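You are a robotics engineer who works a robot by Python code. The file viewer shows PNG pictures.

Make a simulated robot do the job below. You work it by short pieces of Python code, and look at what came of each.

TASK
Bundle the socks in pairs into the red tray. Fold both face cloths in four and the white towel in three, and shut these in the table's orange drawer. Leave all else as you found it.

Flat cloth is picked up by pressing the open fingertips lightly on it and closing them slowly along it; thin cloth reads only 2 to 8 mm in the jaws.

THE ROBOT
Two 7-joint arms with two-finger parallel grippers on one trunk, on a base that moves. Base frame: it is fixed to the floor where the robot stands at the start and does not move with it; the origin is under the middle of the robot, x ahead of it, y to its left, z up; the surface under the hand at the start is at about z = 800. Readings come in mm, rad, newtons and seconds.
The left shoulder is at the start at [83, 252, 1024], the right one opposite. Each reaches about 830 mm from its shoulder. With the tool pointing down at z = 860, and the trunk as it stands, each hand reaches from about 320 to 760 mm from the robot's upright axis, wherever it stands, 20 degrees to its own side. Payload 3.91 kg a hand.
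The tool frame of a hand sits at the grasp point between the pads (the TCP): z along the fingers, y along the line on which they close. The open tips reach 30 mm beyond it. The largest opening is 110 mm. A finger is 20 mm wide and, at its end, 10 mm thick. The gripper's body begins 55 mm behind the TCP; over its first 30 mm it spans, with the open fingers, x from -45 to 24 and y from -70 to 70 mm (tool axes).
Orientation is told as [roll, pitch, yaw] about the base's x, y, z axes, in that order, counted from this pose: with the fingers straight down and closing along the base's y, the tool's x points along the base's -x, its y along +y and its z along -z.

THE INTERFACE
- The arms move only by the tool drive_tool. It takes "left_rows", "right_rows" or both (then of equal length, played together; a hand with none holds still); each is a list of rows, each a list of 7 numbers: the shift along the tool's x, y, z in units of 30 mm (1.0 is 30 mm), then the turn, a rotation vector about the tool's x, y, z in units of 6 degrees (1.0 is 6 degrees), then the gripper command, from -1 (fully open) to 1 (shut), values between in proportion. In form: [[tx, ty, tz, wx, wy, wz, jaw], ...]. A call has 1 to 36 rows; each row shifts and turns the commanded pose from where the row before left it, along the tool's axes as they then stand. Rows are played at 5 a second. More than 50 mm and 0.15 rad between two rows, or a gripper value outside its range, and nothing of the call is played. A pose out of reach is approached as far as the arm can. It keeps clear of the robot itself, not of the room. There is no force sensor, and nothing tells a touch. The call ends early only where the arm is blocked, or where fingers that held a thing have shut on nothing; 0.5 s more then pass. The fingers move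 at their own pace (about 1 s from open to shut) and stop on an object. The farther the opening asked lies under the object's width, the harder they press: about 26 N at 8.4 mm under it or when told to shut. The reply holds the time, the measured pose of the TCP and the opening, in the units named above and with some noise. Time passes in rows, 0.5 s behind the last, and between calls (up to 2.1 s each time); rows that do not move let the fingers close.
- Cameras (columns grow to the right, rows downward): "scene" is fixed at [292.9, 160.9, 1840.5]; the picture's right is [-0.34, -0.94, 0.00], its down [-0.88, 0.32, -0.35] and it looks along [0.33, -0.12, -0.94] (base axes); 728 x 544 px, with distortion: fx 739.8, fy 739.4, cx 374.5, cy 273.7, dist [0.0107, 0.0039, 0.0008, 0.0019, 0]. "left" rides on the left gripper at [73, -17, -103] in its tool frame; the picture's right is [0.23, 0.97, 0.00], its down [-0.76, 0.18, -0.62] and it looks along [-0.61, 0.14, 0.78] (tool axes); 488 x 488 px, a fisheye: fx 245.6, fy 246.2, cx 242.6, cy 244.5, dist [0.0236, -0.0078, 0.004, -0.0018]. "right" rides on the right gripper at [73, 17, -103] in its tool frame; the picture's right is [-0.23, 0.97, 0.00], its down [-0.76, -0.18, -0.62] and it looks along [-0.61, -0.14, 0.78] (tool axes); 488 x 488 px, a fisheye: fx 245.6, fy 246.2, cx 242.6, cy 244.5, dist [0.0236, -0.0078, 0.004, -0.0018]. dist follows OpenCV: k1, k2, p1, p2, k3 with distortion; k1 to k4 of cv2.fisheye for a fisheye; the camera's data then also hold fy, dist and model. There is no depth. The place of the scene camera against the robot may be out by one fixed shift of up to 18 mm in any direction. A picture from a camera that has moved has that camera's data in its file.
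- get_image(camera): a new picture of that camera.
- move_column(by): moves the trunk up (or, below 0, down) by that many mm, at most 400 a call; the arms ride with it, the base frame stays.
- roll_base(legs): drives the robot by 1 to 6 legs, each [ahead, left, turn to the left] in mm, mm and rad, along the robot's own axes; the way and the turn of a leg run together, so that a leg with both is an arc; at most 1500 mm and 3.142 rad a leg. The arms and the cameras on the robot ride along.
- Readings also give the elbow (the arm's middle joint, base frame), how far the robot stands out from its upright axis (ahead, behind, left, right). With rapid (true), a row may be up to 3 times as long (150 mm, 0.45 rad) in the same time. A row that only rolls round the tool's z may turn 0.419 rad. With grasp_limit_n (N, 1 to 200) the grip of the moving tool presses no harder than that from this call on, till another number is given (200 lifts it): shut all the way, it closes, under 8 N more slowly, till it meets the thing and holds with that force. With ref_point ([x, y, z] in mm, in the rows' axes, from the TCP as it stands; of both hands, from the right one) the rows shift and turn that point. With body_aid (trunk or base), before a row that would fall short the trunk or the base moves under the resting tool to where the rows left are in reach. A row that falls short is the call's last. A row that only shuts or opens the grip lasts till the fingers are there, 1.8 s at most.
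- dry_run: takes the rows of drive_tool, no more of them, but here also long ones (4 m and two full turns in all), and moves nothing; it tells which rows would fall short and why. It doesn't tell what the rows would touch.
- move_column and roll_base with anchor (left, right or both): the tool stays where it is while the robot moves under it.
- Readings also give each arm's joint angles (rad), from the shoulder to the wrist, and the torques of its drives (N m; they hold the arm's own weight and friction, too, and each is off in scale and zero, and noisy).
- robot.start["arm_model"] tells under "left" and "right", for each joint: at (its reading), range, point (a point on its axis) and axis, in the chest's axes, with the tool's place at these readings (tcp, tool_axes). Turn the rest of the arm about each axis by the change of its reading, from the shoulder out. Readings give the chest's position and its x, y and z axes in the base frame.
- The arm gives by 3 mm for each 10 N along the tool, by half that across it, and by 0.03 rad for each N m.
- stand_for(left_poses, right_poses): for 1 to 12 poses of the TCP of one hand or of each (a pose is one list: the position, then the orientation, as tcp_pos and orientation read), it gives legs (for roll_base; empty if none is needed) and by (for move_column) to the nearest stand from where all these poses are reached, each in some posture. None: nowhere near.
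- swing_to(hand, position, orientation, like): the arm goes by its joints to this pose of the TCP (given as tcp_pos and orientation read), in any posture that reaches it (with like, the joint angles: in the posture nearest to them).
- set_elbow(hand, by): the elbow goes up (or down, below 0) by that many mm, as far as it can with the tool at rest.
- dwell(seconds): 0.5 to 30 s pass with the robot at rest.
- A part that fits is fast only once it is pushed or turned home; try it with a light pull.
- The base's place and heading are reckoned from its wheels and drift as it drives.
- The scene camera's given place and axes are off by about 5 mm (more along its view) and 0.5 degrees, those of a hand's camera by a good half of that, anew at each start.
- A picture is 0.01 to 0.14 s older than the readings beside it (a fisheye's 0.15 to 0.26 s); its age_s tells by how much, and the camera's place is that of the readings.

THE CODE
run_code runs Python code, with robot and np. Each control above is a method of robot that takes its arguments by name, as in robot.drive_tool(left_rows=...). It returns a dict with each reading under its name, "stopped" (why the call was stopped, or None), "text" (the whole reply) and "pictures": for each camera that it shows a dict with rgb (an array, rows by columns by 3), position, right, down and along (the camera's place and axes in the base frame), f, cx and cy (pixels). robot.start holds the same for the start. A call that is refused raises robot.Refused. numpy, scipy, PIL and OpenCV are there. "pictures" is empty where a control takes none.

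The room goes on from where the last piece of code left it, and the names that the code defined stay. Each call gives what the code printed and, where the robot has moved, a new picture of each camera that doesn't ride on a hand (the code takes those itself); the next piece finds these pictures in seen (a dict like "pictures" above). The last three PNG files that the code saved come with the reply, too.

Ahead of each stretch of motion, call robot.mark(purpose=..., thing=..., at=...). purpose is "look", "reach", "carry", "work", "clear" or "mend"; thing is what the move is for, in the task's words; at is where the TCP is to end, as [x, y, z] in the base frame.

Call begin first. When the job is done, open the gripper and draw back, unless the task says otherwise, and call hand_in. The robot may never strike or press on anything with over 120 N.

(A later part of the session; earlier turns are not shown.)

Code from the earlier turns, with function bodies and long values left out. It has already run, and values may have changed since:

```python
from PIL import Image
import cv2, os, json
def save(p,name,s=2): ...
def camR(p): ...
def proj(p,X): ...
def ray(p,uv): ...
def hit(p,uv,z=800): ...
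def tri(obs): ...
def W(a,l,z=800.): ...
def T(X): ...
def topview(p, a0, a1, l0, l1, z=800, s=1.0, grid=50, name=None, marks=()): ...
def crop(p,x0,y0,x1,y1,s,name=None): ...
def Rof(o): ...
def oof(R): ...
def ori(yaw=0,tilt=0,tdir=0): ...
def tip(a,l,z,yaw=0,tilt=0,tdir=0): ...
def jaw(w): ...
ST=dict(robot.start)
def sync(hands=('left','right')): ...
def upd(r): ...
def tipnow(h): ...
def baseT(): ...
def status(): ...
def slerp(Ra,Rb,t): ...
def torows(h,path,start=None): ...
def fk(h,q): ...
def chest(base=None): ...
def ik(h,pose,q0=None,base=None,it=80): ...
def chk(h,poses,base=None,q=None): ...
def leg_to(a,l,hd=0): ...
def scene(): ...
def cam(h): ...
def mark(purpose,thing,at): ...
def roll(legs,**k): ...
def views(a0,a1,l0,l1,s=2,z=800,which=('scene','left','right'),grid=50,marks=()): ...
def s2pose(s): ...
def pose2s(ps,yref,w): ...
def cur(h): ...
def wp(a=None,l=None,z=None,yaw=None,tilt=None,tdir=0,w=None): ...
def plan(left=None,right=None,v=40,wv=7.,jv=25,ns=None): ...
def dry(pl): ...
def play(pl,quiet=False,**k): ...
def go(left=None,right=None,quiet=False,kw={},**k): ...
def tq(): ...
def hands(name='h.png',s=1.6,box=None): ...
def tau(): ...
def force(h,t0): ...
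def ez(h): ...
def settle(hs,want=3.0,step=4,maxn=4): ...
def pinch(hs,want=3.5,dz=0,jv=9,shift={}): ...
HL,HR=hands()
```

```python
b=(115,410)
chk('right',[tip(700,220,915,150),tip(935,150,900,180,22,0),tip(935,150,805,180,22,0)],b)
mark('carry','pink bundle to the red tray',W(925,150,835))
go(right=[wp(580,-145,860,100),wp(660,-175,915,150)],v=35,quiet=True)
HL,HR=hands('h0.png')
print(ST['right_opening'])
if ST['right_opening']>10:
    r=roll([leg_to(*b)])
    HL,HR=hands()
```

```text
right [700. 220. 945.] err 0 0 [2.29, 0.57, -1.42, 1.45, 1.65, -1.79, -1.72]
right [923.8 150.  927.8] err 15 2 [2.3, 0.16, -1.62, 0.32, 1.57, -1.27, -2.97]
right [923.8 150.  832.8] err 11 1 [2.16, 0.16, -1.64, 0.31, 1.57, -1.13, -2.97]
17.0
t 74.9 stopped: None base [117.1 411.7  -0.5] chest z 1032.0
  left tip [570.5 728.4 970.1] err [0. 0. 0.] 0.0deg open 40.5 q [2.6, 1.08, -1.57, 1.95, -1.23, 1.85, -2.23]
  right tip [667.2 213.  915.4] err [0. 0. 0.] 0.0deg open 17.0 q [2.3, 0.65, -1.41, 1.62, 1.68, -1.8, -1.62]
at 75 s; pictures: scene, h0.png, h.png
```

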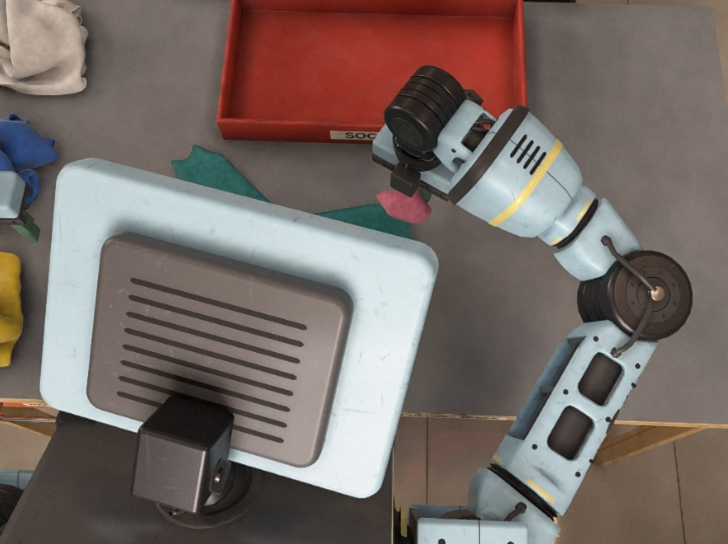

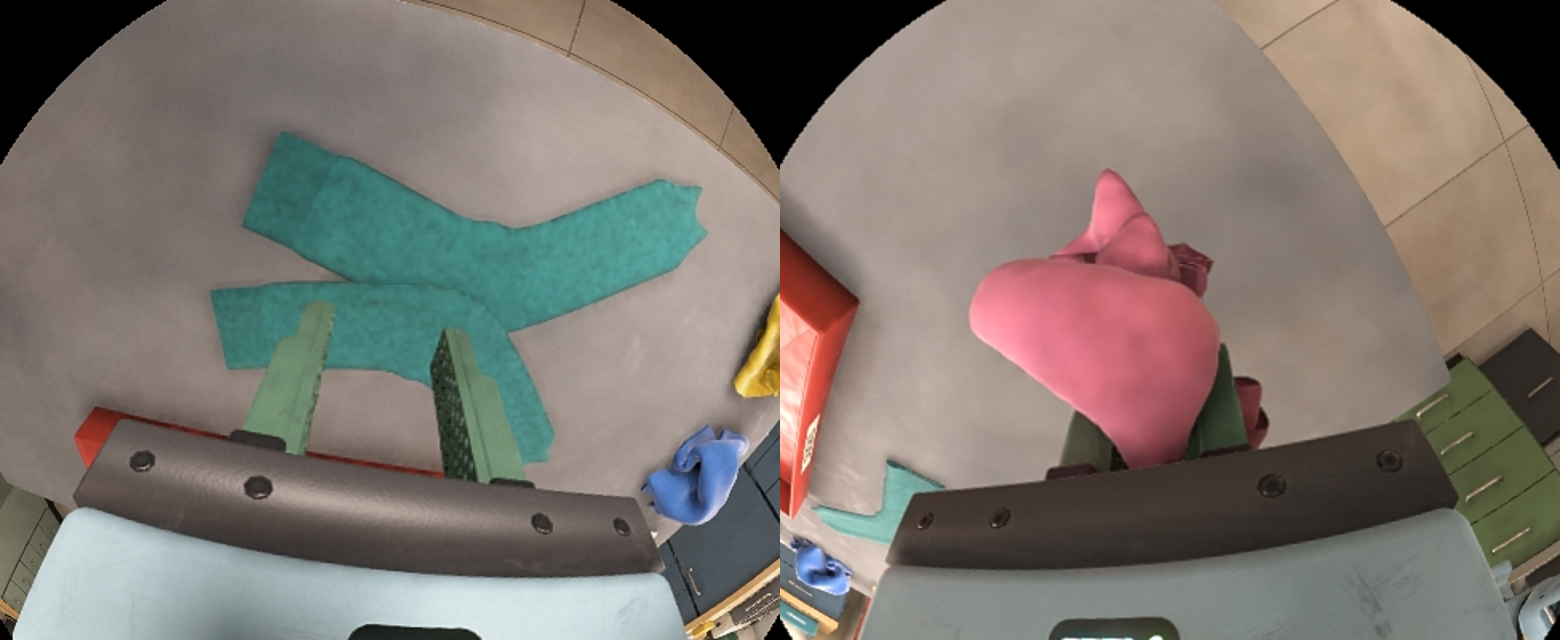

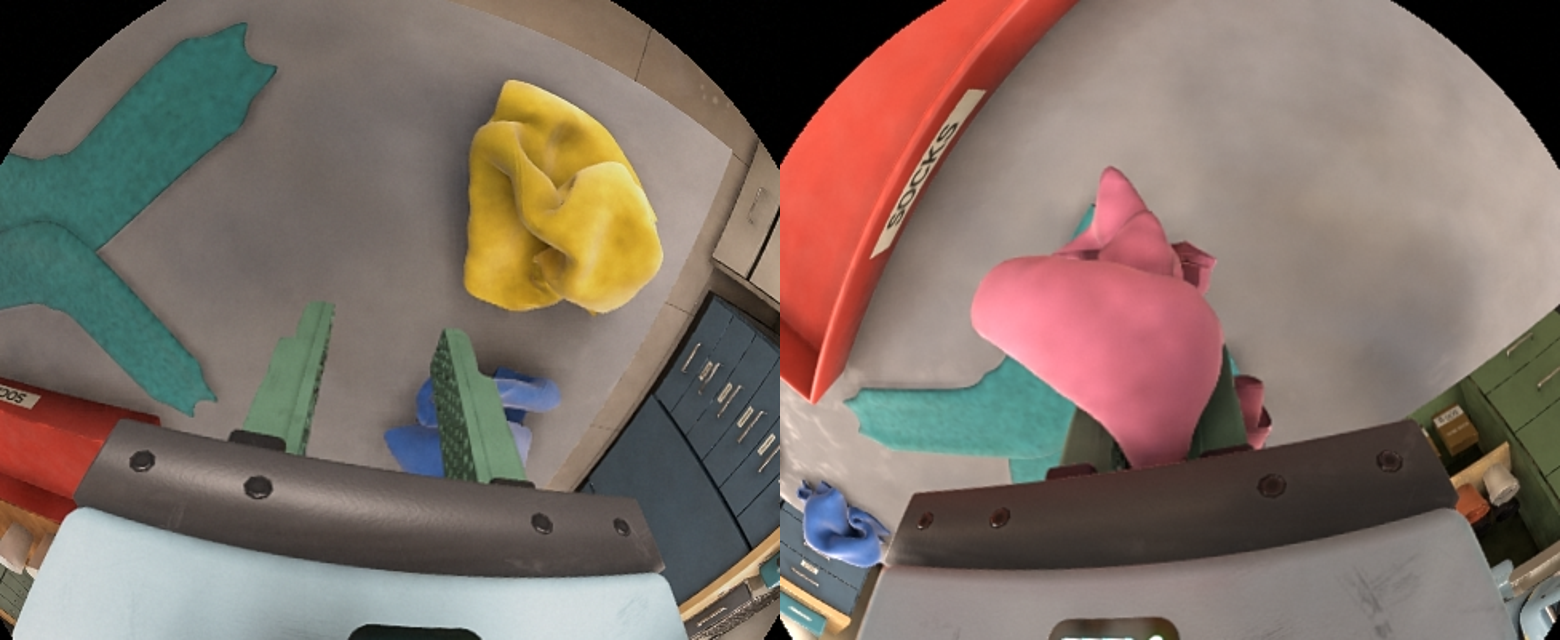

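```python
pl=plan(right=[wp(850,165,912,160,18,0),wp(922,150,870,165,28,0),wp(930,150,812,165,28,0)],v=[38,28,18])
r=dry(pl)
chk('right',[pl['right']['path'][-1]])
if 'every row' in r['text']:
    play(pl)
    HL,HR=hands()
```

```text
dry 11 rows: every row is in reach
right [915.9 150.  838.5] err 0 0 [2.12, 0.3, -1.45, 0.61, 1.3, -1.12, -2.55]
t 77.5 stopped: None base [117.1 411.7  -0.5] chest z 1032.4
  left tip [570.5 728.5 970.1] err [0.1 0.1 0. ] 0.0deg open 40.5 q [2.6, 1.08, -1.57, 1.95, -1.24, 1.85, -2.23]
  right tip [930.  151.3 813.1] err [0.  1.3 1.1] 0.3deg open 16.5 q [2.11, 0.3, -1.41, 0.61, 1.27, -1.13, -2.56]
at 78 s; pictures: scene, h.png
```

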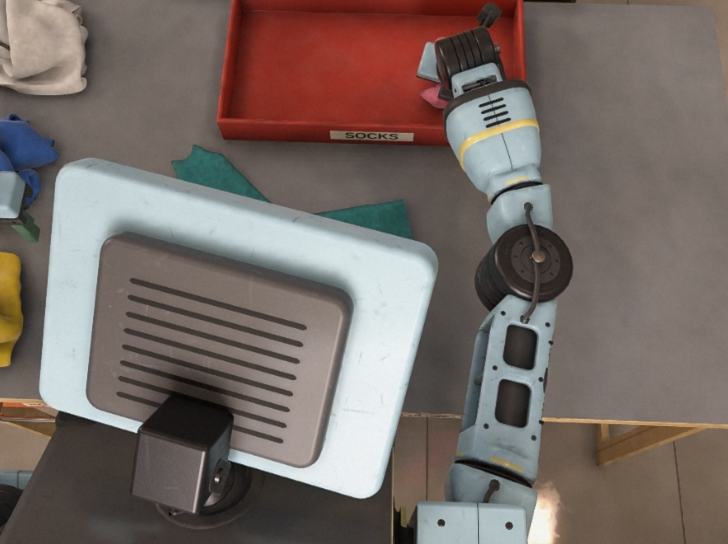

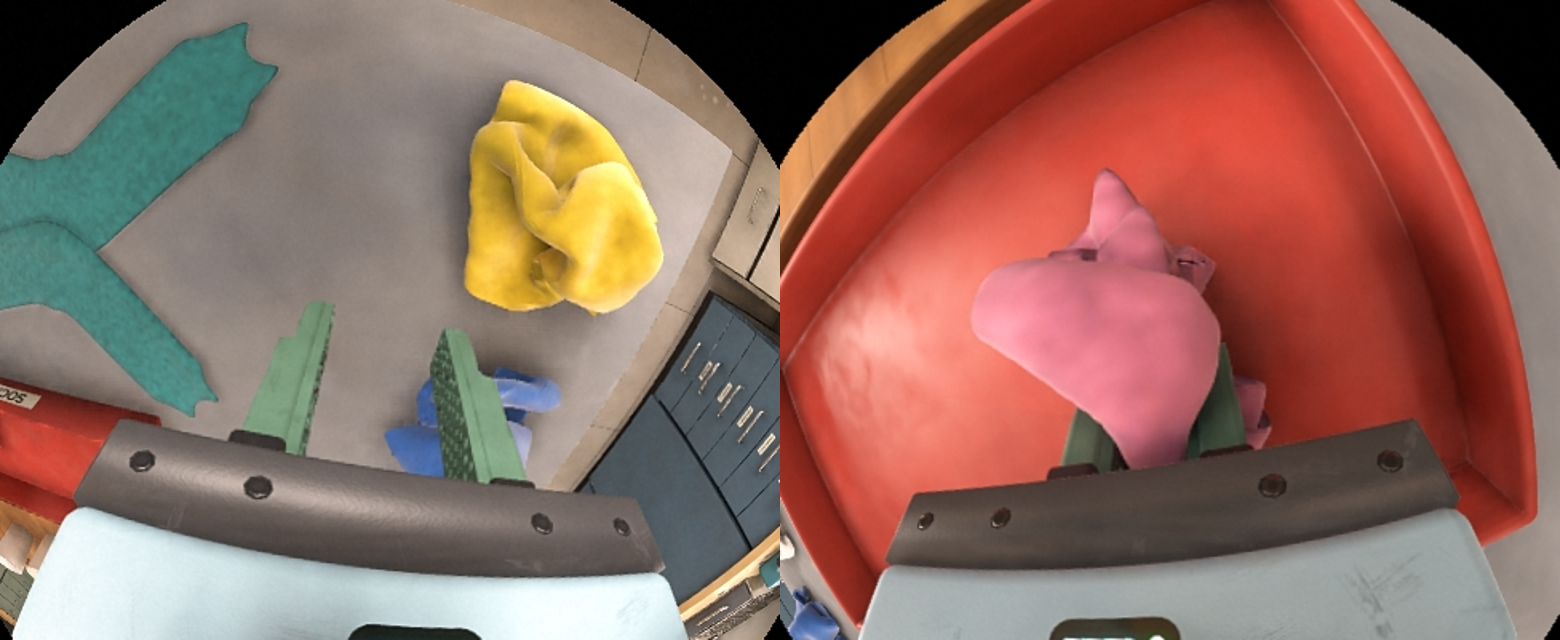

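```python
mark('clear','pink bundle',W(905,150,905))
go(right=[wp(930,150,812,w=60),wp(929,150,816,w=100),wp(900,152,885,160,24,0,w=100)],v=[10,10,28],jv=14,quiet=True)
HL,HR=hands('h0.png')
pl=plan(left=[wp(680,610,940,22,w=36),wp(768,505,880,45,w=34),wp(774,499,830)],right=[wp(800,190,905,132,12,0,w=70),wp(718,230,875,105,0,w=40),wp(710,233,825,101)],v=[40,35,20])
r=dry(pl)
if 'every row' in r['text']:
    mark('reach','far green sock',W(710,233,830))
    play(pl)
    HL,HR=hands()
    topview(HL,660,880,400,620,z=806,s=3,name='t0.png',grid=25,marks=[tipnow('left')])
    topview(HR,600,820,130,350,z=797,s=3,name='t1.png',grid=25,marks=[tipnow('right')])
    a=Image.open('t0.png');b_=Image.open('t1.png'); im=Image.new('RGB',(a.width*2,a.height)); im.paste(a,(0,0)); im.paste(b_,(a.width,0)); im.save('t0.png'); os.remove('t1.png')
```

```text
dry 12 rows: every row is in reach
t 89.2 stopped: None base [117.1 411.7  -0.5] chest z 1033.2
  left tip [774.3 499.6 829.1] err [ 0.3  0.4 -0.9] 0.3deg open 34.6 q [2.29, 0.18, -1.71, 0.95, -1.41, 1.54, -1.59]
  right tip [710.3 233.5 824.7] err [ 0.2  0.4 -0.3] 0.3deg open 40.2 q [2.12, 0.55, -1.42, 1.46, 1.51, -1.68, -0.86]
at 89 s; pictures: scene, h0.png, h.png, t0.png
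```

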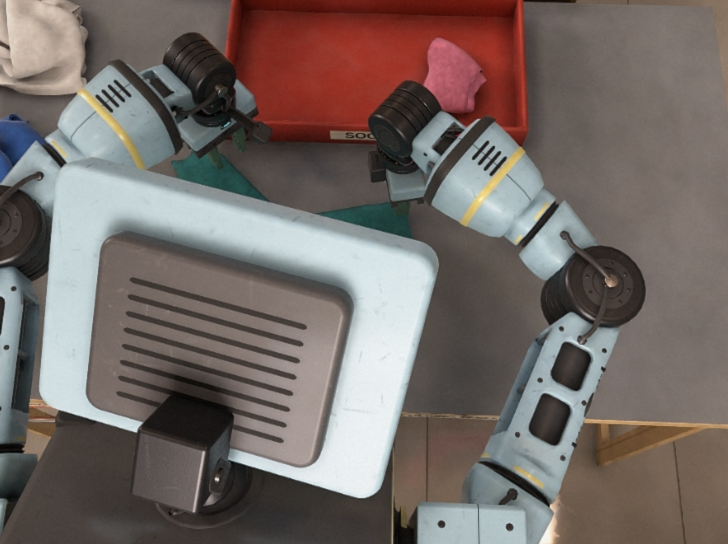

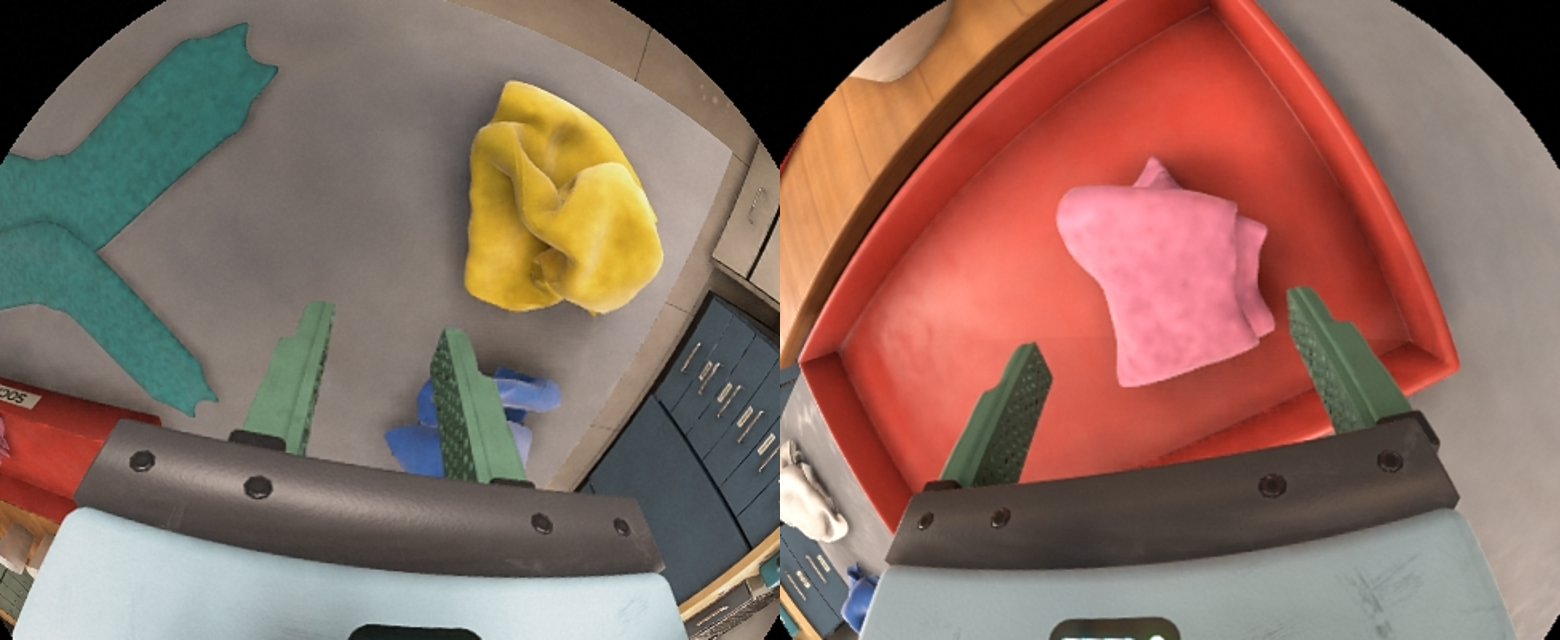

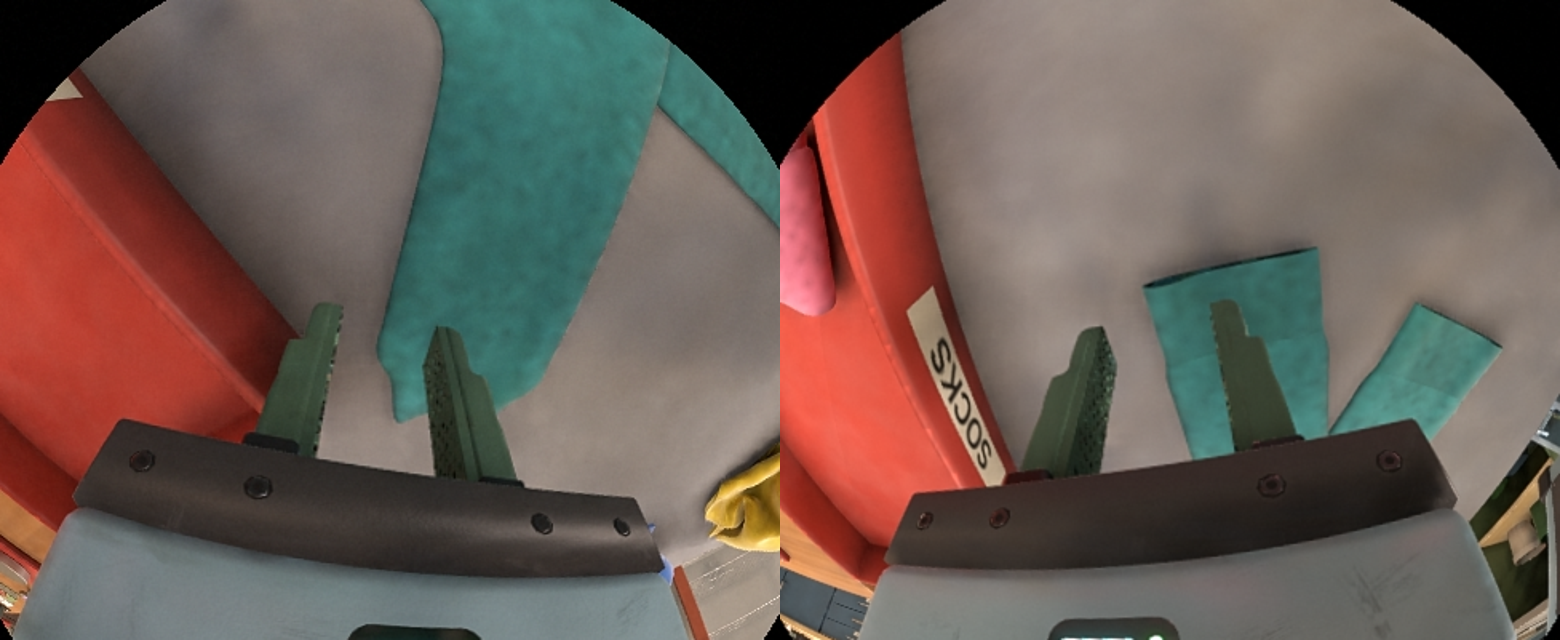

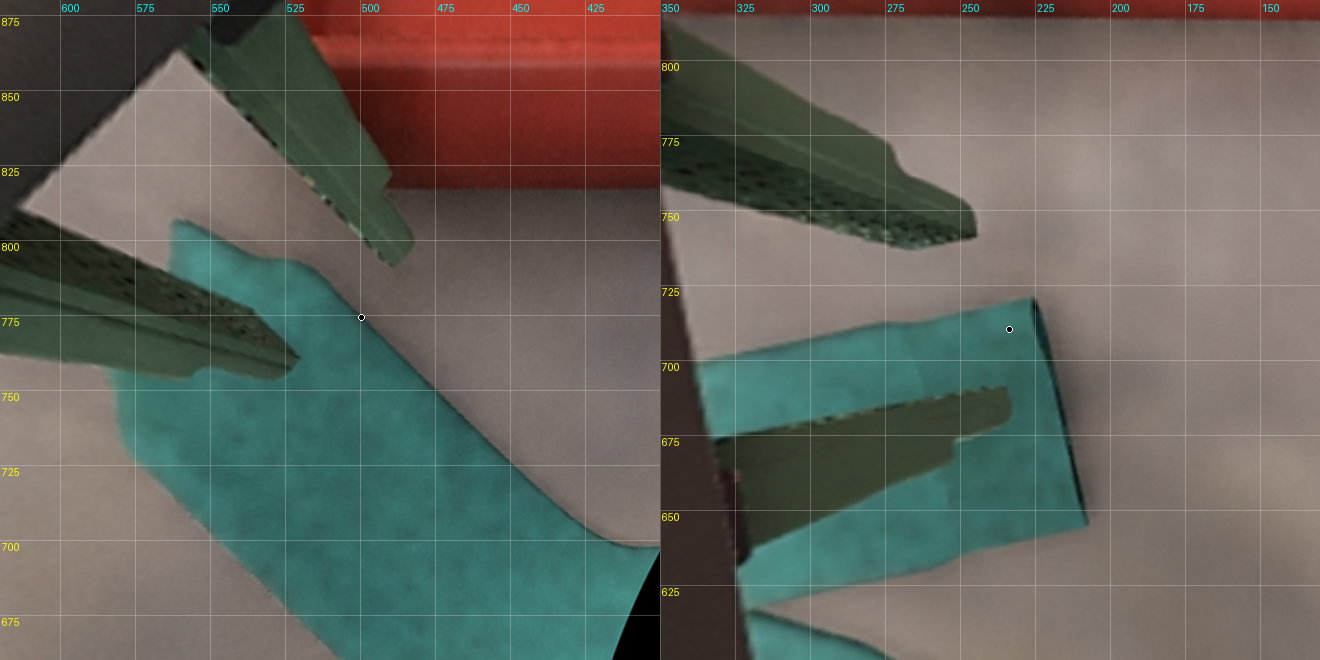

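```python
SOFF=np.array([-9.,-8,0])
go(left=[wp(769,510,812),wp(z=801)],right=[wp(705,241,808),wp(z=795)],v=[14,10],quiet=True)
settle(['left','right'])
pinch(['left','right'],jv=10)
HL,HR=hands(s=3,box=(120,120,380,330))
```

```text
contact {'left': (np.float64(805.8), np.float64(4.8)), 'right': (np.float64(797.5), np.float64(2.5))}
t 93.5 stopped: None base [117.1 411.7  -0.5] chest z 1032.1
  left tip [768.9 510.5 806.1] err [-0.   0.6  3.8] 0.3deg open 2.4 q [2.27, 0.22, -1.76, 1.02, -1.4, 1.48, -1.57]
  right tip [704.5 241.5 797.3] err [-0.6  0.7  3.3] 0.3deg open 2.7 q [2.1, 0.54, -1.47, 1.48, 1.5, -1.63, -0.83]
at 94 s; pictures: scene, h.png
```

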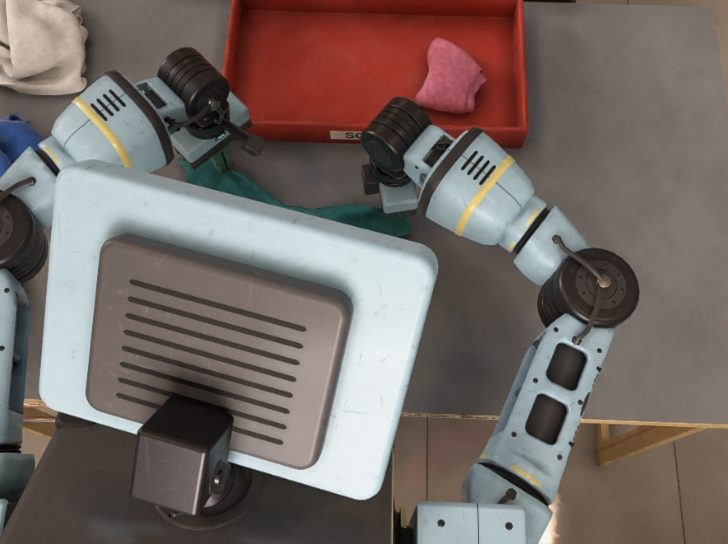

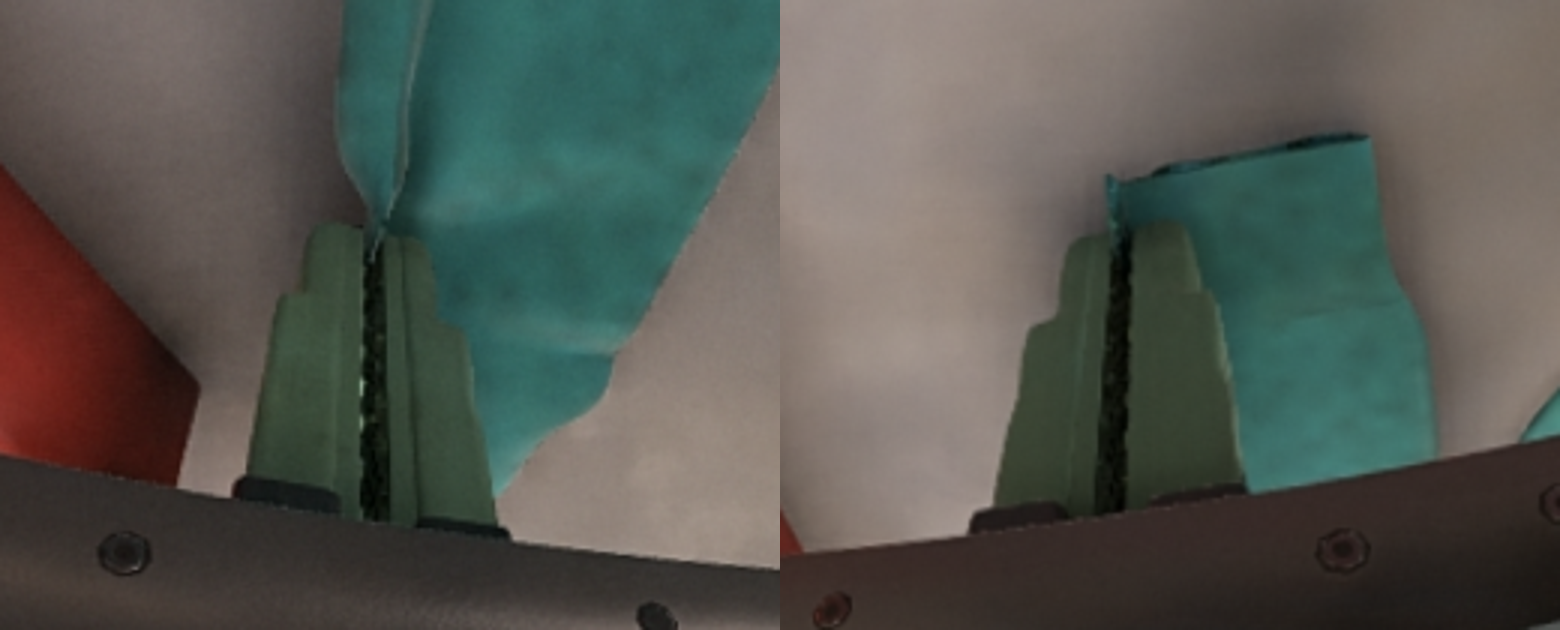

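```python
pl=plan(left=[wp(735,520,880,56),wp(640,542,938,88),wp(545,553,900,116,8,35),wp(472,556,816,128,20,38)],
        right=[wp(692,244,855,98),wp(642,254,905,88),wp(588,261,872,79,8,-15),wp(535,266,807,74,18,-15)],v=26)
r=dry(pl)
if 'every row' in r['text']:
    mark('carry','far green sock onto its mate',pl['right']['path'][-1][0])
    play(pl)
    HL,HR=hands()
```

```text
dry 17 rows: every row is in reach
t 97.4 stopped: None base [117.1 411.7  -0.5] chest z 1031.8
  left tip [471.8 556.3 815.8] err [-0.2  0.4 -0.2] 0.2deg open 2.4 q [2.55, 0.48, -1.89, 2.5, -1.65, 1.53, 1.08]
  right tip [534.8 266.2 806.5] err [-0.2  0.1 -0.4] 0.3deg open 2.7 q [2.18, 0.68, -1.6, 2.37, 1.27, -1.66, 0.39]
at 97 s; pictures: scene, h.png
```

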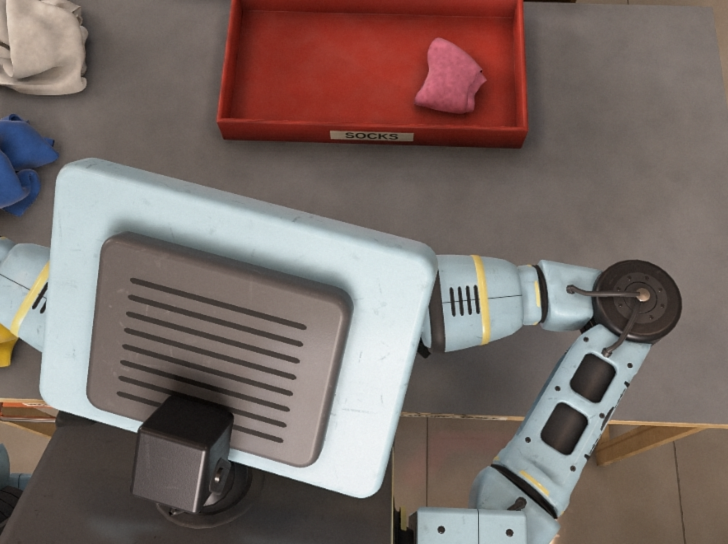

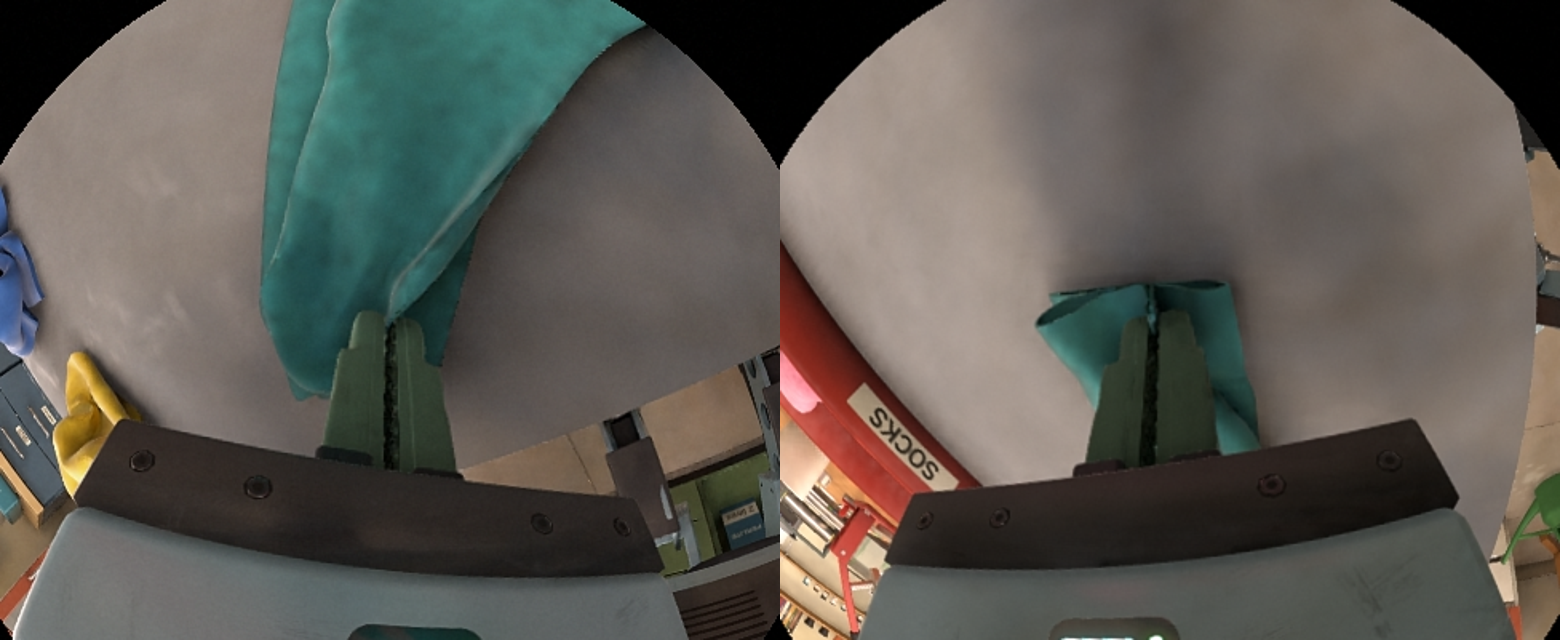

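```python
pl=plan(left=[wp(464,550,821,w=24),wp(470,580,885,118,10,38,w=40),wp(600,790,985,85,0,w=40)],
        right=[wp(526,268,812,w=24),wp(520,300,880,68,8,-15,w=45),wp(478,574,880,41,3,-49,w=64)],v=[8,30,42],jv=12)
r=dry(pl)
chk('right',[tip(472,584,797,41,7,-49)])
if 'every row' in r['text']:
    mark('reach','toes of the green socks',W(472,584,830))
    play(pl)
    HL,HR=hands()
    topview(HR,380,700,250,680,z=799,s=2.2,name='t1.png',marks=[tipnow('right')],grid=25)
```

```text
dry 12 rows: right hand would fall short: row 12 (row 12: the arm would meet the robot's body; short by 26.0 mm and 0.035 rad; no clear posture reaches the last pose from here; it does with the base -71.0 mm ahead and 71.0 to the left; with body_aid the robot looks for a place from which the rows are in reach)
right [469.6 586.8 826.8] err 0 0 [2.09, -0.34, -1.52, 1.49, 1.43, -1.75, 1.1]
at 97 s; pictures: scene
```

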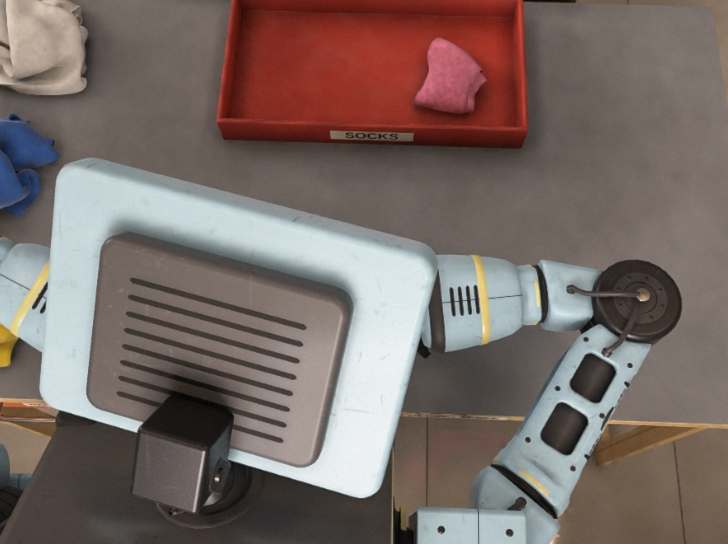

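```python
pl=plan(left=[wp(464,550,821,w=24),wp(470,580,885,118,10,38,w=40),wp(600,720,985,85,0,w=40)],
        right=[wp(526,268,812,w=24),wp(520,300,880,68,8,-15,w=45),wp(478,494,915,41,3,-49,w=64)],v=[8,30,42],jv=12)
r=dry(pl)
if 'every row' in r['text']:
    mark('reach','toes of the green socks',W(472,584,830))
    play(pl,quiet=True)
    roll([leg_to(115,492)])
    HL,HR=hands()
    topview(HR,380,700,250,680,z=799,s=2.2,name='t1.png',marks=[tipnow('right')],grid=25)
```

```text
dry 11 rows: every row is in reach
t 102.0 stopped: None base [114.4 496.6   0. ] chest z 1031.7
  left tip [595.  807.2 985.1] err [0. 0. 0.] 0.0deg open 39.4 q [2.65, 0.99, -1.63, 1.81, -1.23, 1.84, -0.79]
  right tip [474.7 579.2 914.3] err [0. 0. 0.] 0.0deg open 63.7 q [2.41, -0.03, -1.42, 1.78, 1.8, -1.7, 1.11]
at 102 s; pictures: scene, h.png, t1.png
```

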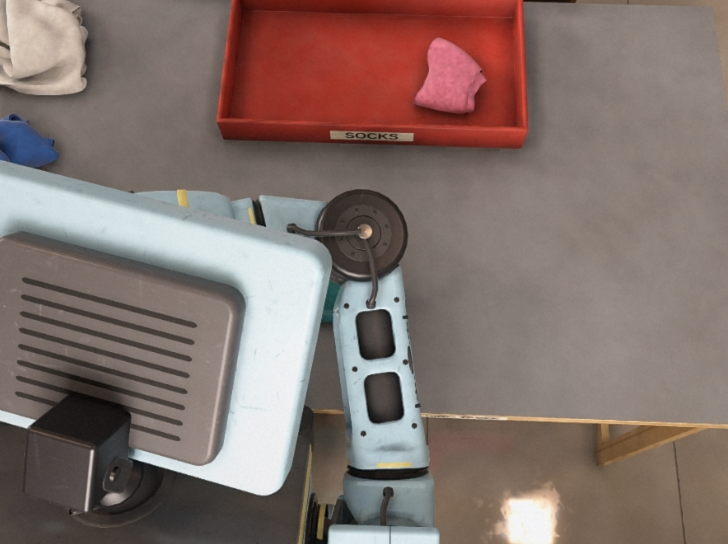

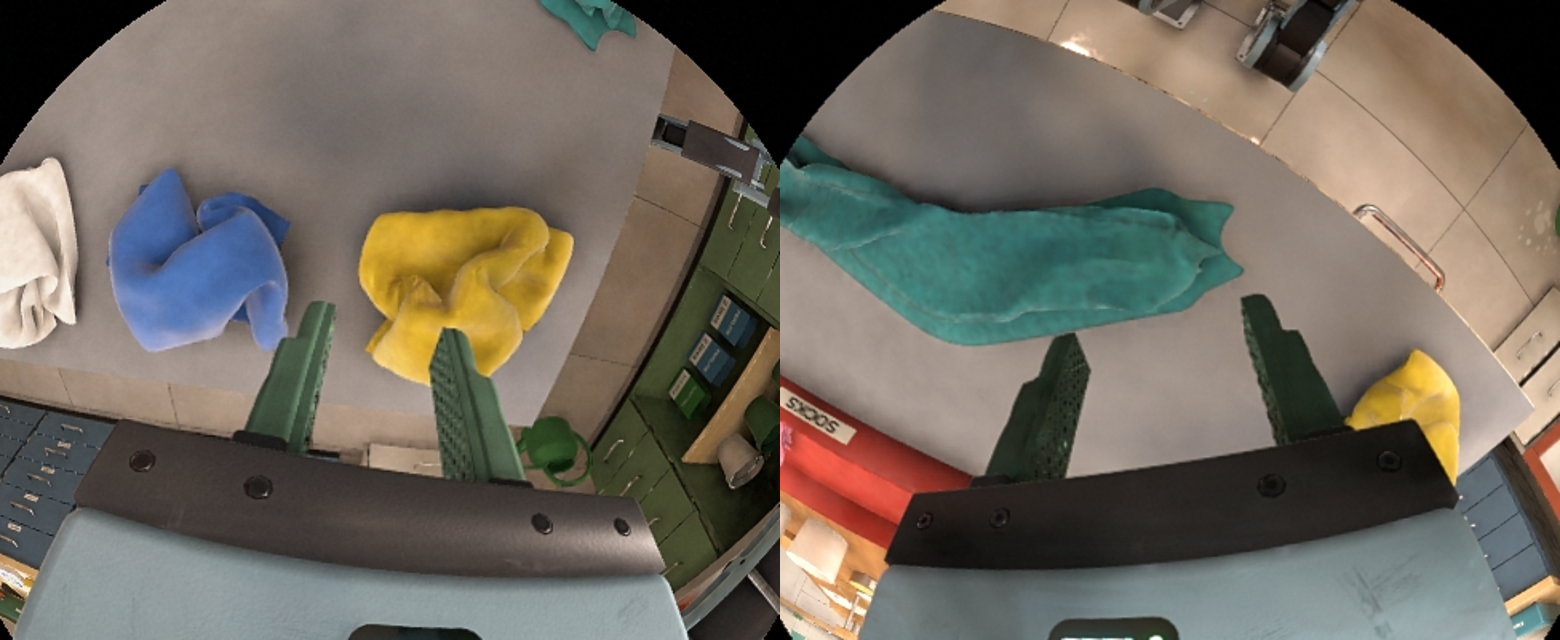

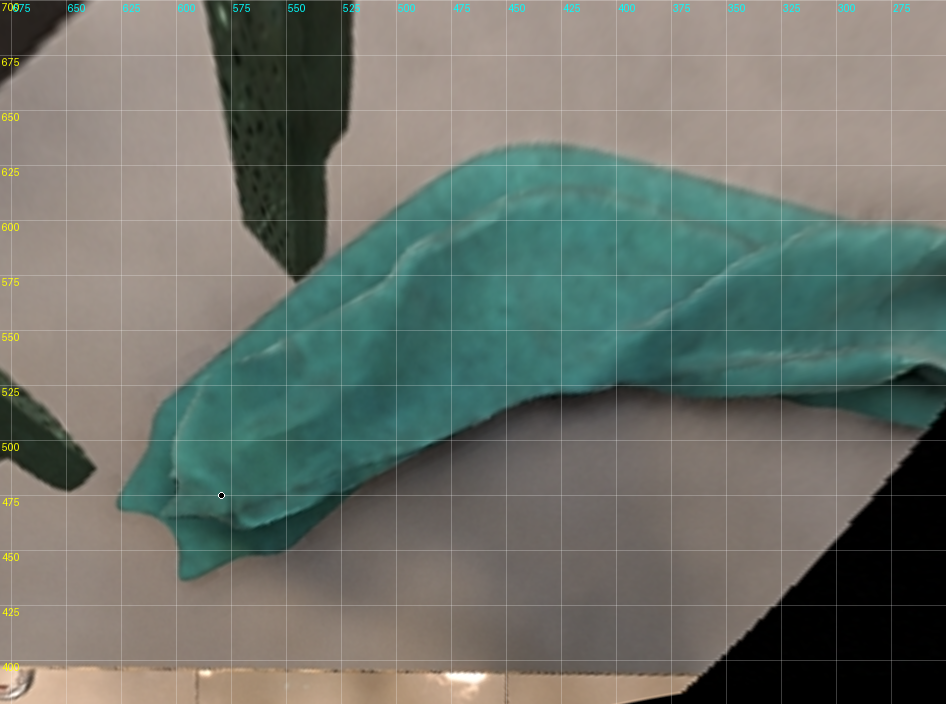

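```python
VW=[HL]
go(right=[wp(478,583,830,41,7,-49,64),wp(z=798)],v=[28,12],quiet=True)
settle(['right'])
pinch(['right'],dz=2,jv=10)
HL,HR=hands()
```

```text
contact {'right': (np.float64(801.7), np.float64(3.7))}
t 111.6 stopped: None base [114.4 496.8   0. ] chest z 1031.3
  left tip [594.8 807.3 985.2] err [-0.3  0.1  0.1] 0.1deg open 39.4 q [2.66, 0.99, -1.63, 1.81, -1.22, 1.84, -0.79]
  right tip [479.1 582.3 799.9] err [ 1.  -0.6  3.7] 0.4deg open 7.8 q [2.27, -0.09, -1.65, 1.8, 1.59, -1.58, 1.17]
at 112 s; pictures: scene, h.png
```

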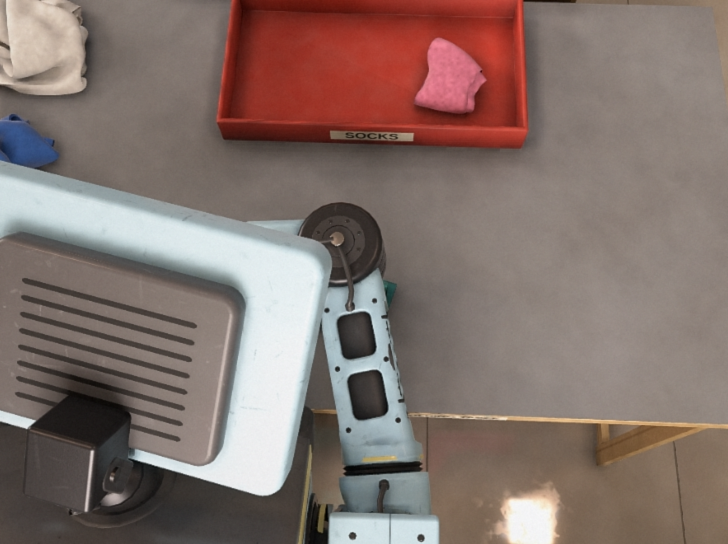

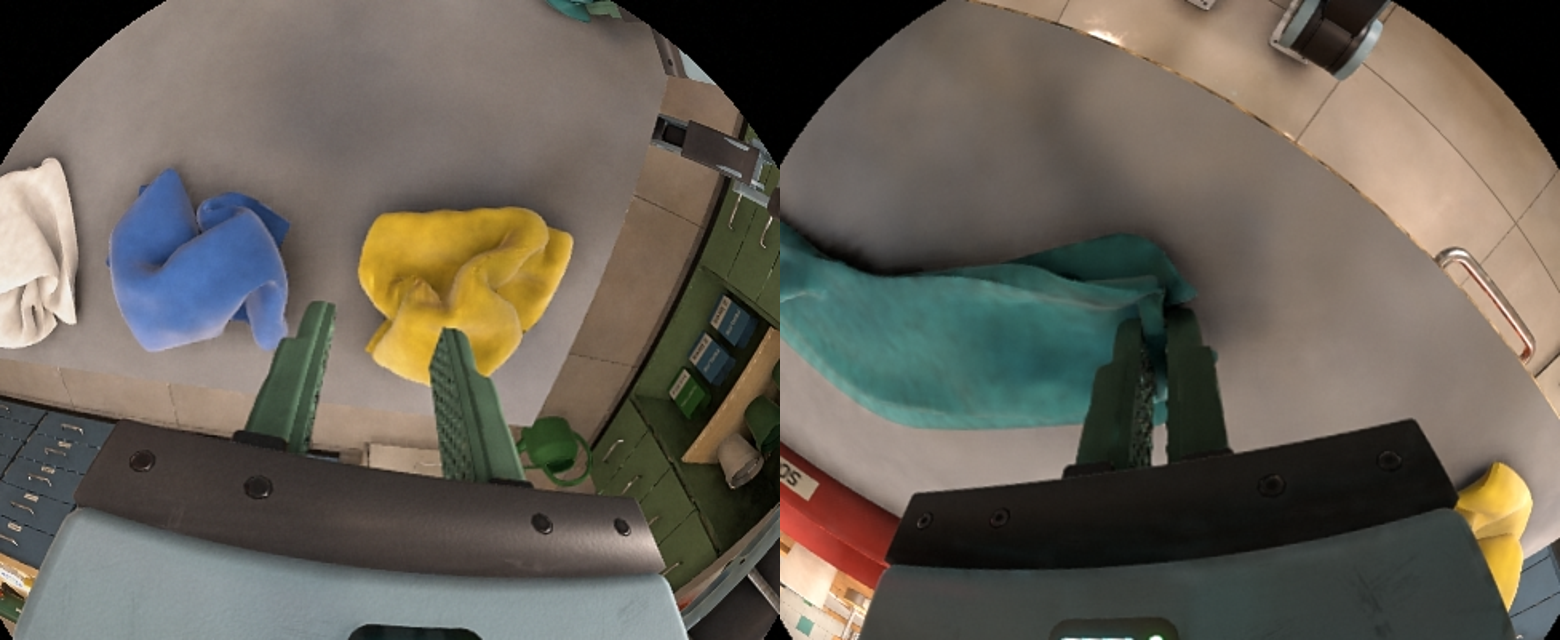

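```python
pl=plan(right=[wp(496,556,862,37,7,-49),wp(548,440,922,14,5,80),wp(560,345,885,-6,25,80),wp(553,298,822,-11,40,79)],v=28)
r=dry(pl)
if 'every row' in r['text']:
    mark('work','fold the green socks',pl['right']['path'][-1][0])
    play(pl)
    HL,HR=hands()
```

```text
dry 15 rows: every row is in reach
t 115.1 stopped: None base [114.4 496.8   0. ] chest z 1031.8
  left tip [595.1 807.7 985. ] err [-0.   0.5 -0.1] 0.1deg open 39.4 q [2.65, 0.99, -1.63, 1.81, -1.23, 1.84, -0.79]
  right tip [553.8 297.5 821.8] err [ 0.8 -0.4 -0.2] 0.2deg open 4.3 q [1.88, 1.29, -1.34, 2.22, 1.83, -0.96, 1.0]
at 115 s; pictures: scene, h.png
```

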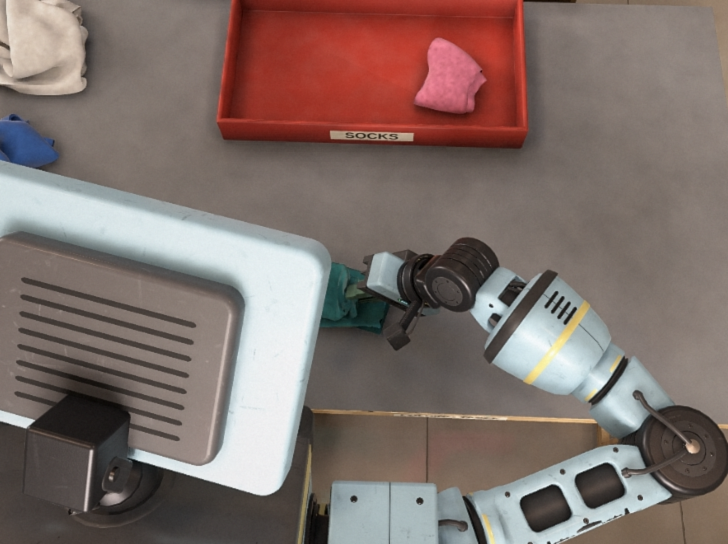

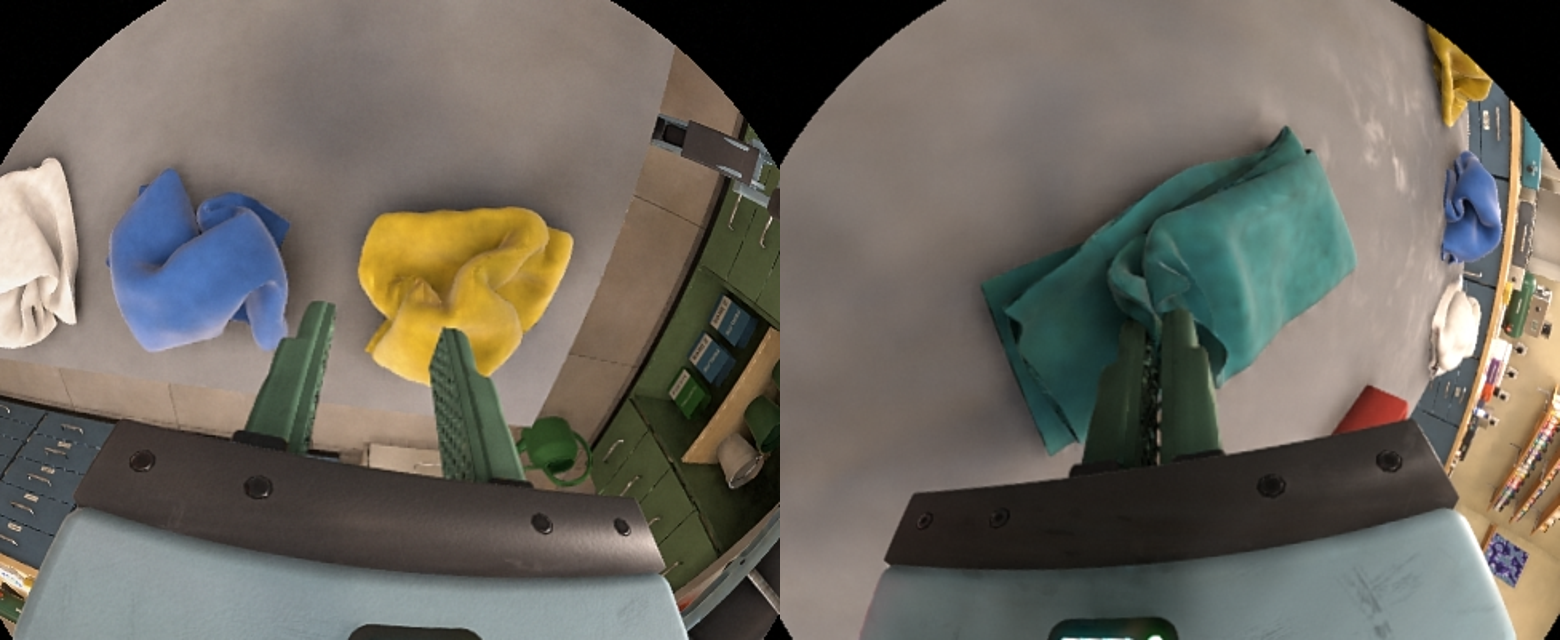

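```python
mark('reach','folded end of the green socks',W(575,415,830))
go(right=[wp(552,290,832,w=24),wp(550,276,875,-8,28,79,w=45),wp(575,390,900,2,0,w=56)],v=[8,25,35],jv=12)
HL,HR=hands()
topview(HR,450,700,190,520,z=808,s=2.8,name='t1.png',marks=[tipnow('right')],grid=25);
```

```text
t 117.5 stopped: None base [114.4 496.8  -0.1] chest z 1031.4
  left tip [595.  807.6 985.1] err [-0.1  0.4  0. ] 0.0deg open 39.4 q [2.66, 0.99, -1.63, 1.81, -1.22, 1.84, -0.79]
  right tip [574.8 390.6 900.3] err [-0.3  0.7  0.3] 0.3deg open 54.8 q [2.31, 0.55, -1.42, 1.93, 1.75, -1.74, 1.37]
at 117 s; pictures: scene, h.png, t1.png
```

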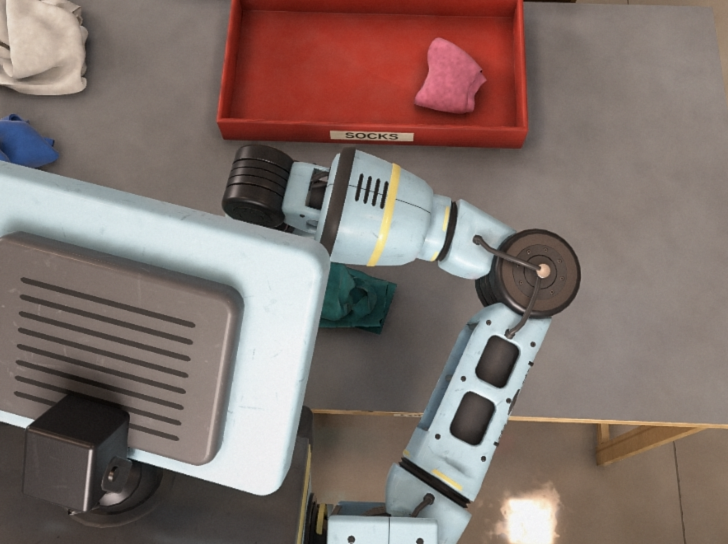

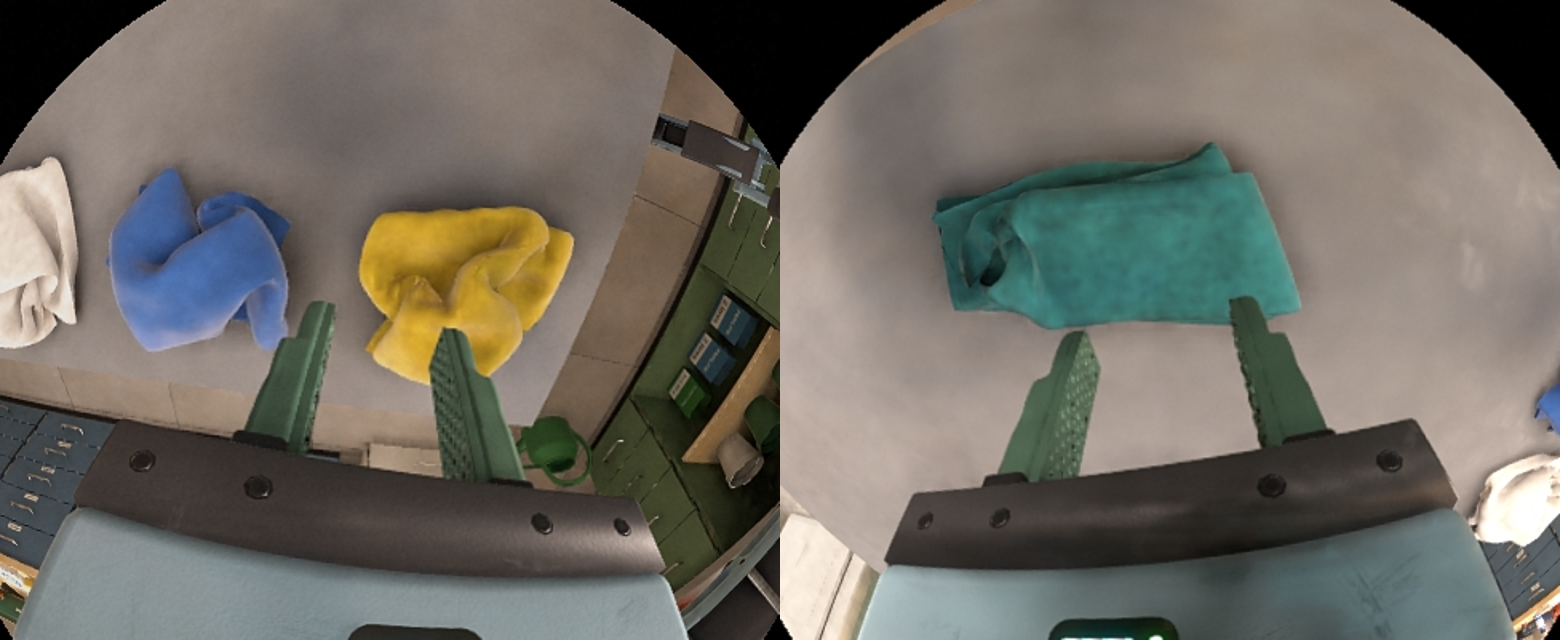

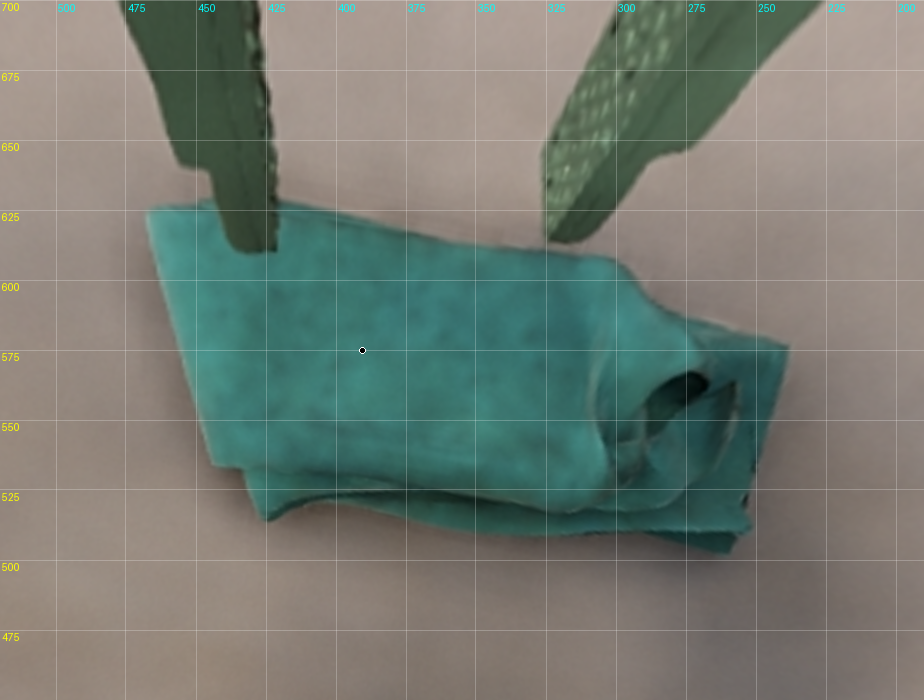

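```python
go(right=[wp(576,433,840,6,7,-84,56),wp(z=798)],v=[25,12],quiet=True)
settle(['right'])
pinch(['right'],dz=1,jv=10)
pl=plan(right=[wp(574,416,850,2,5,82),wp(563,355,874,-5,34,81),wp(553,300,850,-9,54,80),wp(549,272,825,-10,60,80)],v=22)
r=dry(pl)
if 'every row' in r['text'] and ST['right_opening']>5:
    mark('work','roll the green socks into a bundle',pl['right']['path'][-1][0])
    play(pl)
HL,HR=hands()
topview(HR,450,700,160,460,z=805,s=3,name='t0.png',marks=[tipnow('right')],grid=25);
```

```text
contact {'right': (np.float64(800.4), np.float64(2.4))}
t 122.0 stopped: None base [114.4 496.8   0. ] chest z 1031.3
  left tip [594.5 807.2 985.4] err [-0.6  0.1  0.3] 0.1deg open 39.4 q [2.66, 0.99, -1.63, 1.81, -1.22, 1.84, -0.79]
  right tip [576.8 431.7 801.8] err [ 0.5 -1.1  5.8] 0.7deg open 7.6 q [2.19, 0.36, -1.59, 1.86, 1.55, -1.68, 1.4]
dry 13 rows: every row is in reach
t 125.2 stopped: None base [114.4 496.8   0. ] chest z 1030.9
  left tip [595.  807.7 985. ] err [-0.   0.5 -0.1] 0.0deg open 39.4 q [2.66, 0.99, -1.63, 1.81, -1.22, 1.84, -0.79]
  right tip [549.  271.2 825.5] err [-0.1 -0.8  0.5] 0.3deg open 7.0 q [1.56, 1.45, -1.2, 2.13, 2.36, -0.76, 0.34]
at 126 s; pictures: scene, h.png, t0.png
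```

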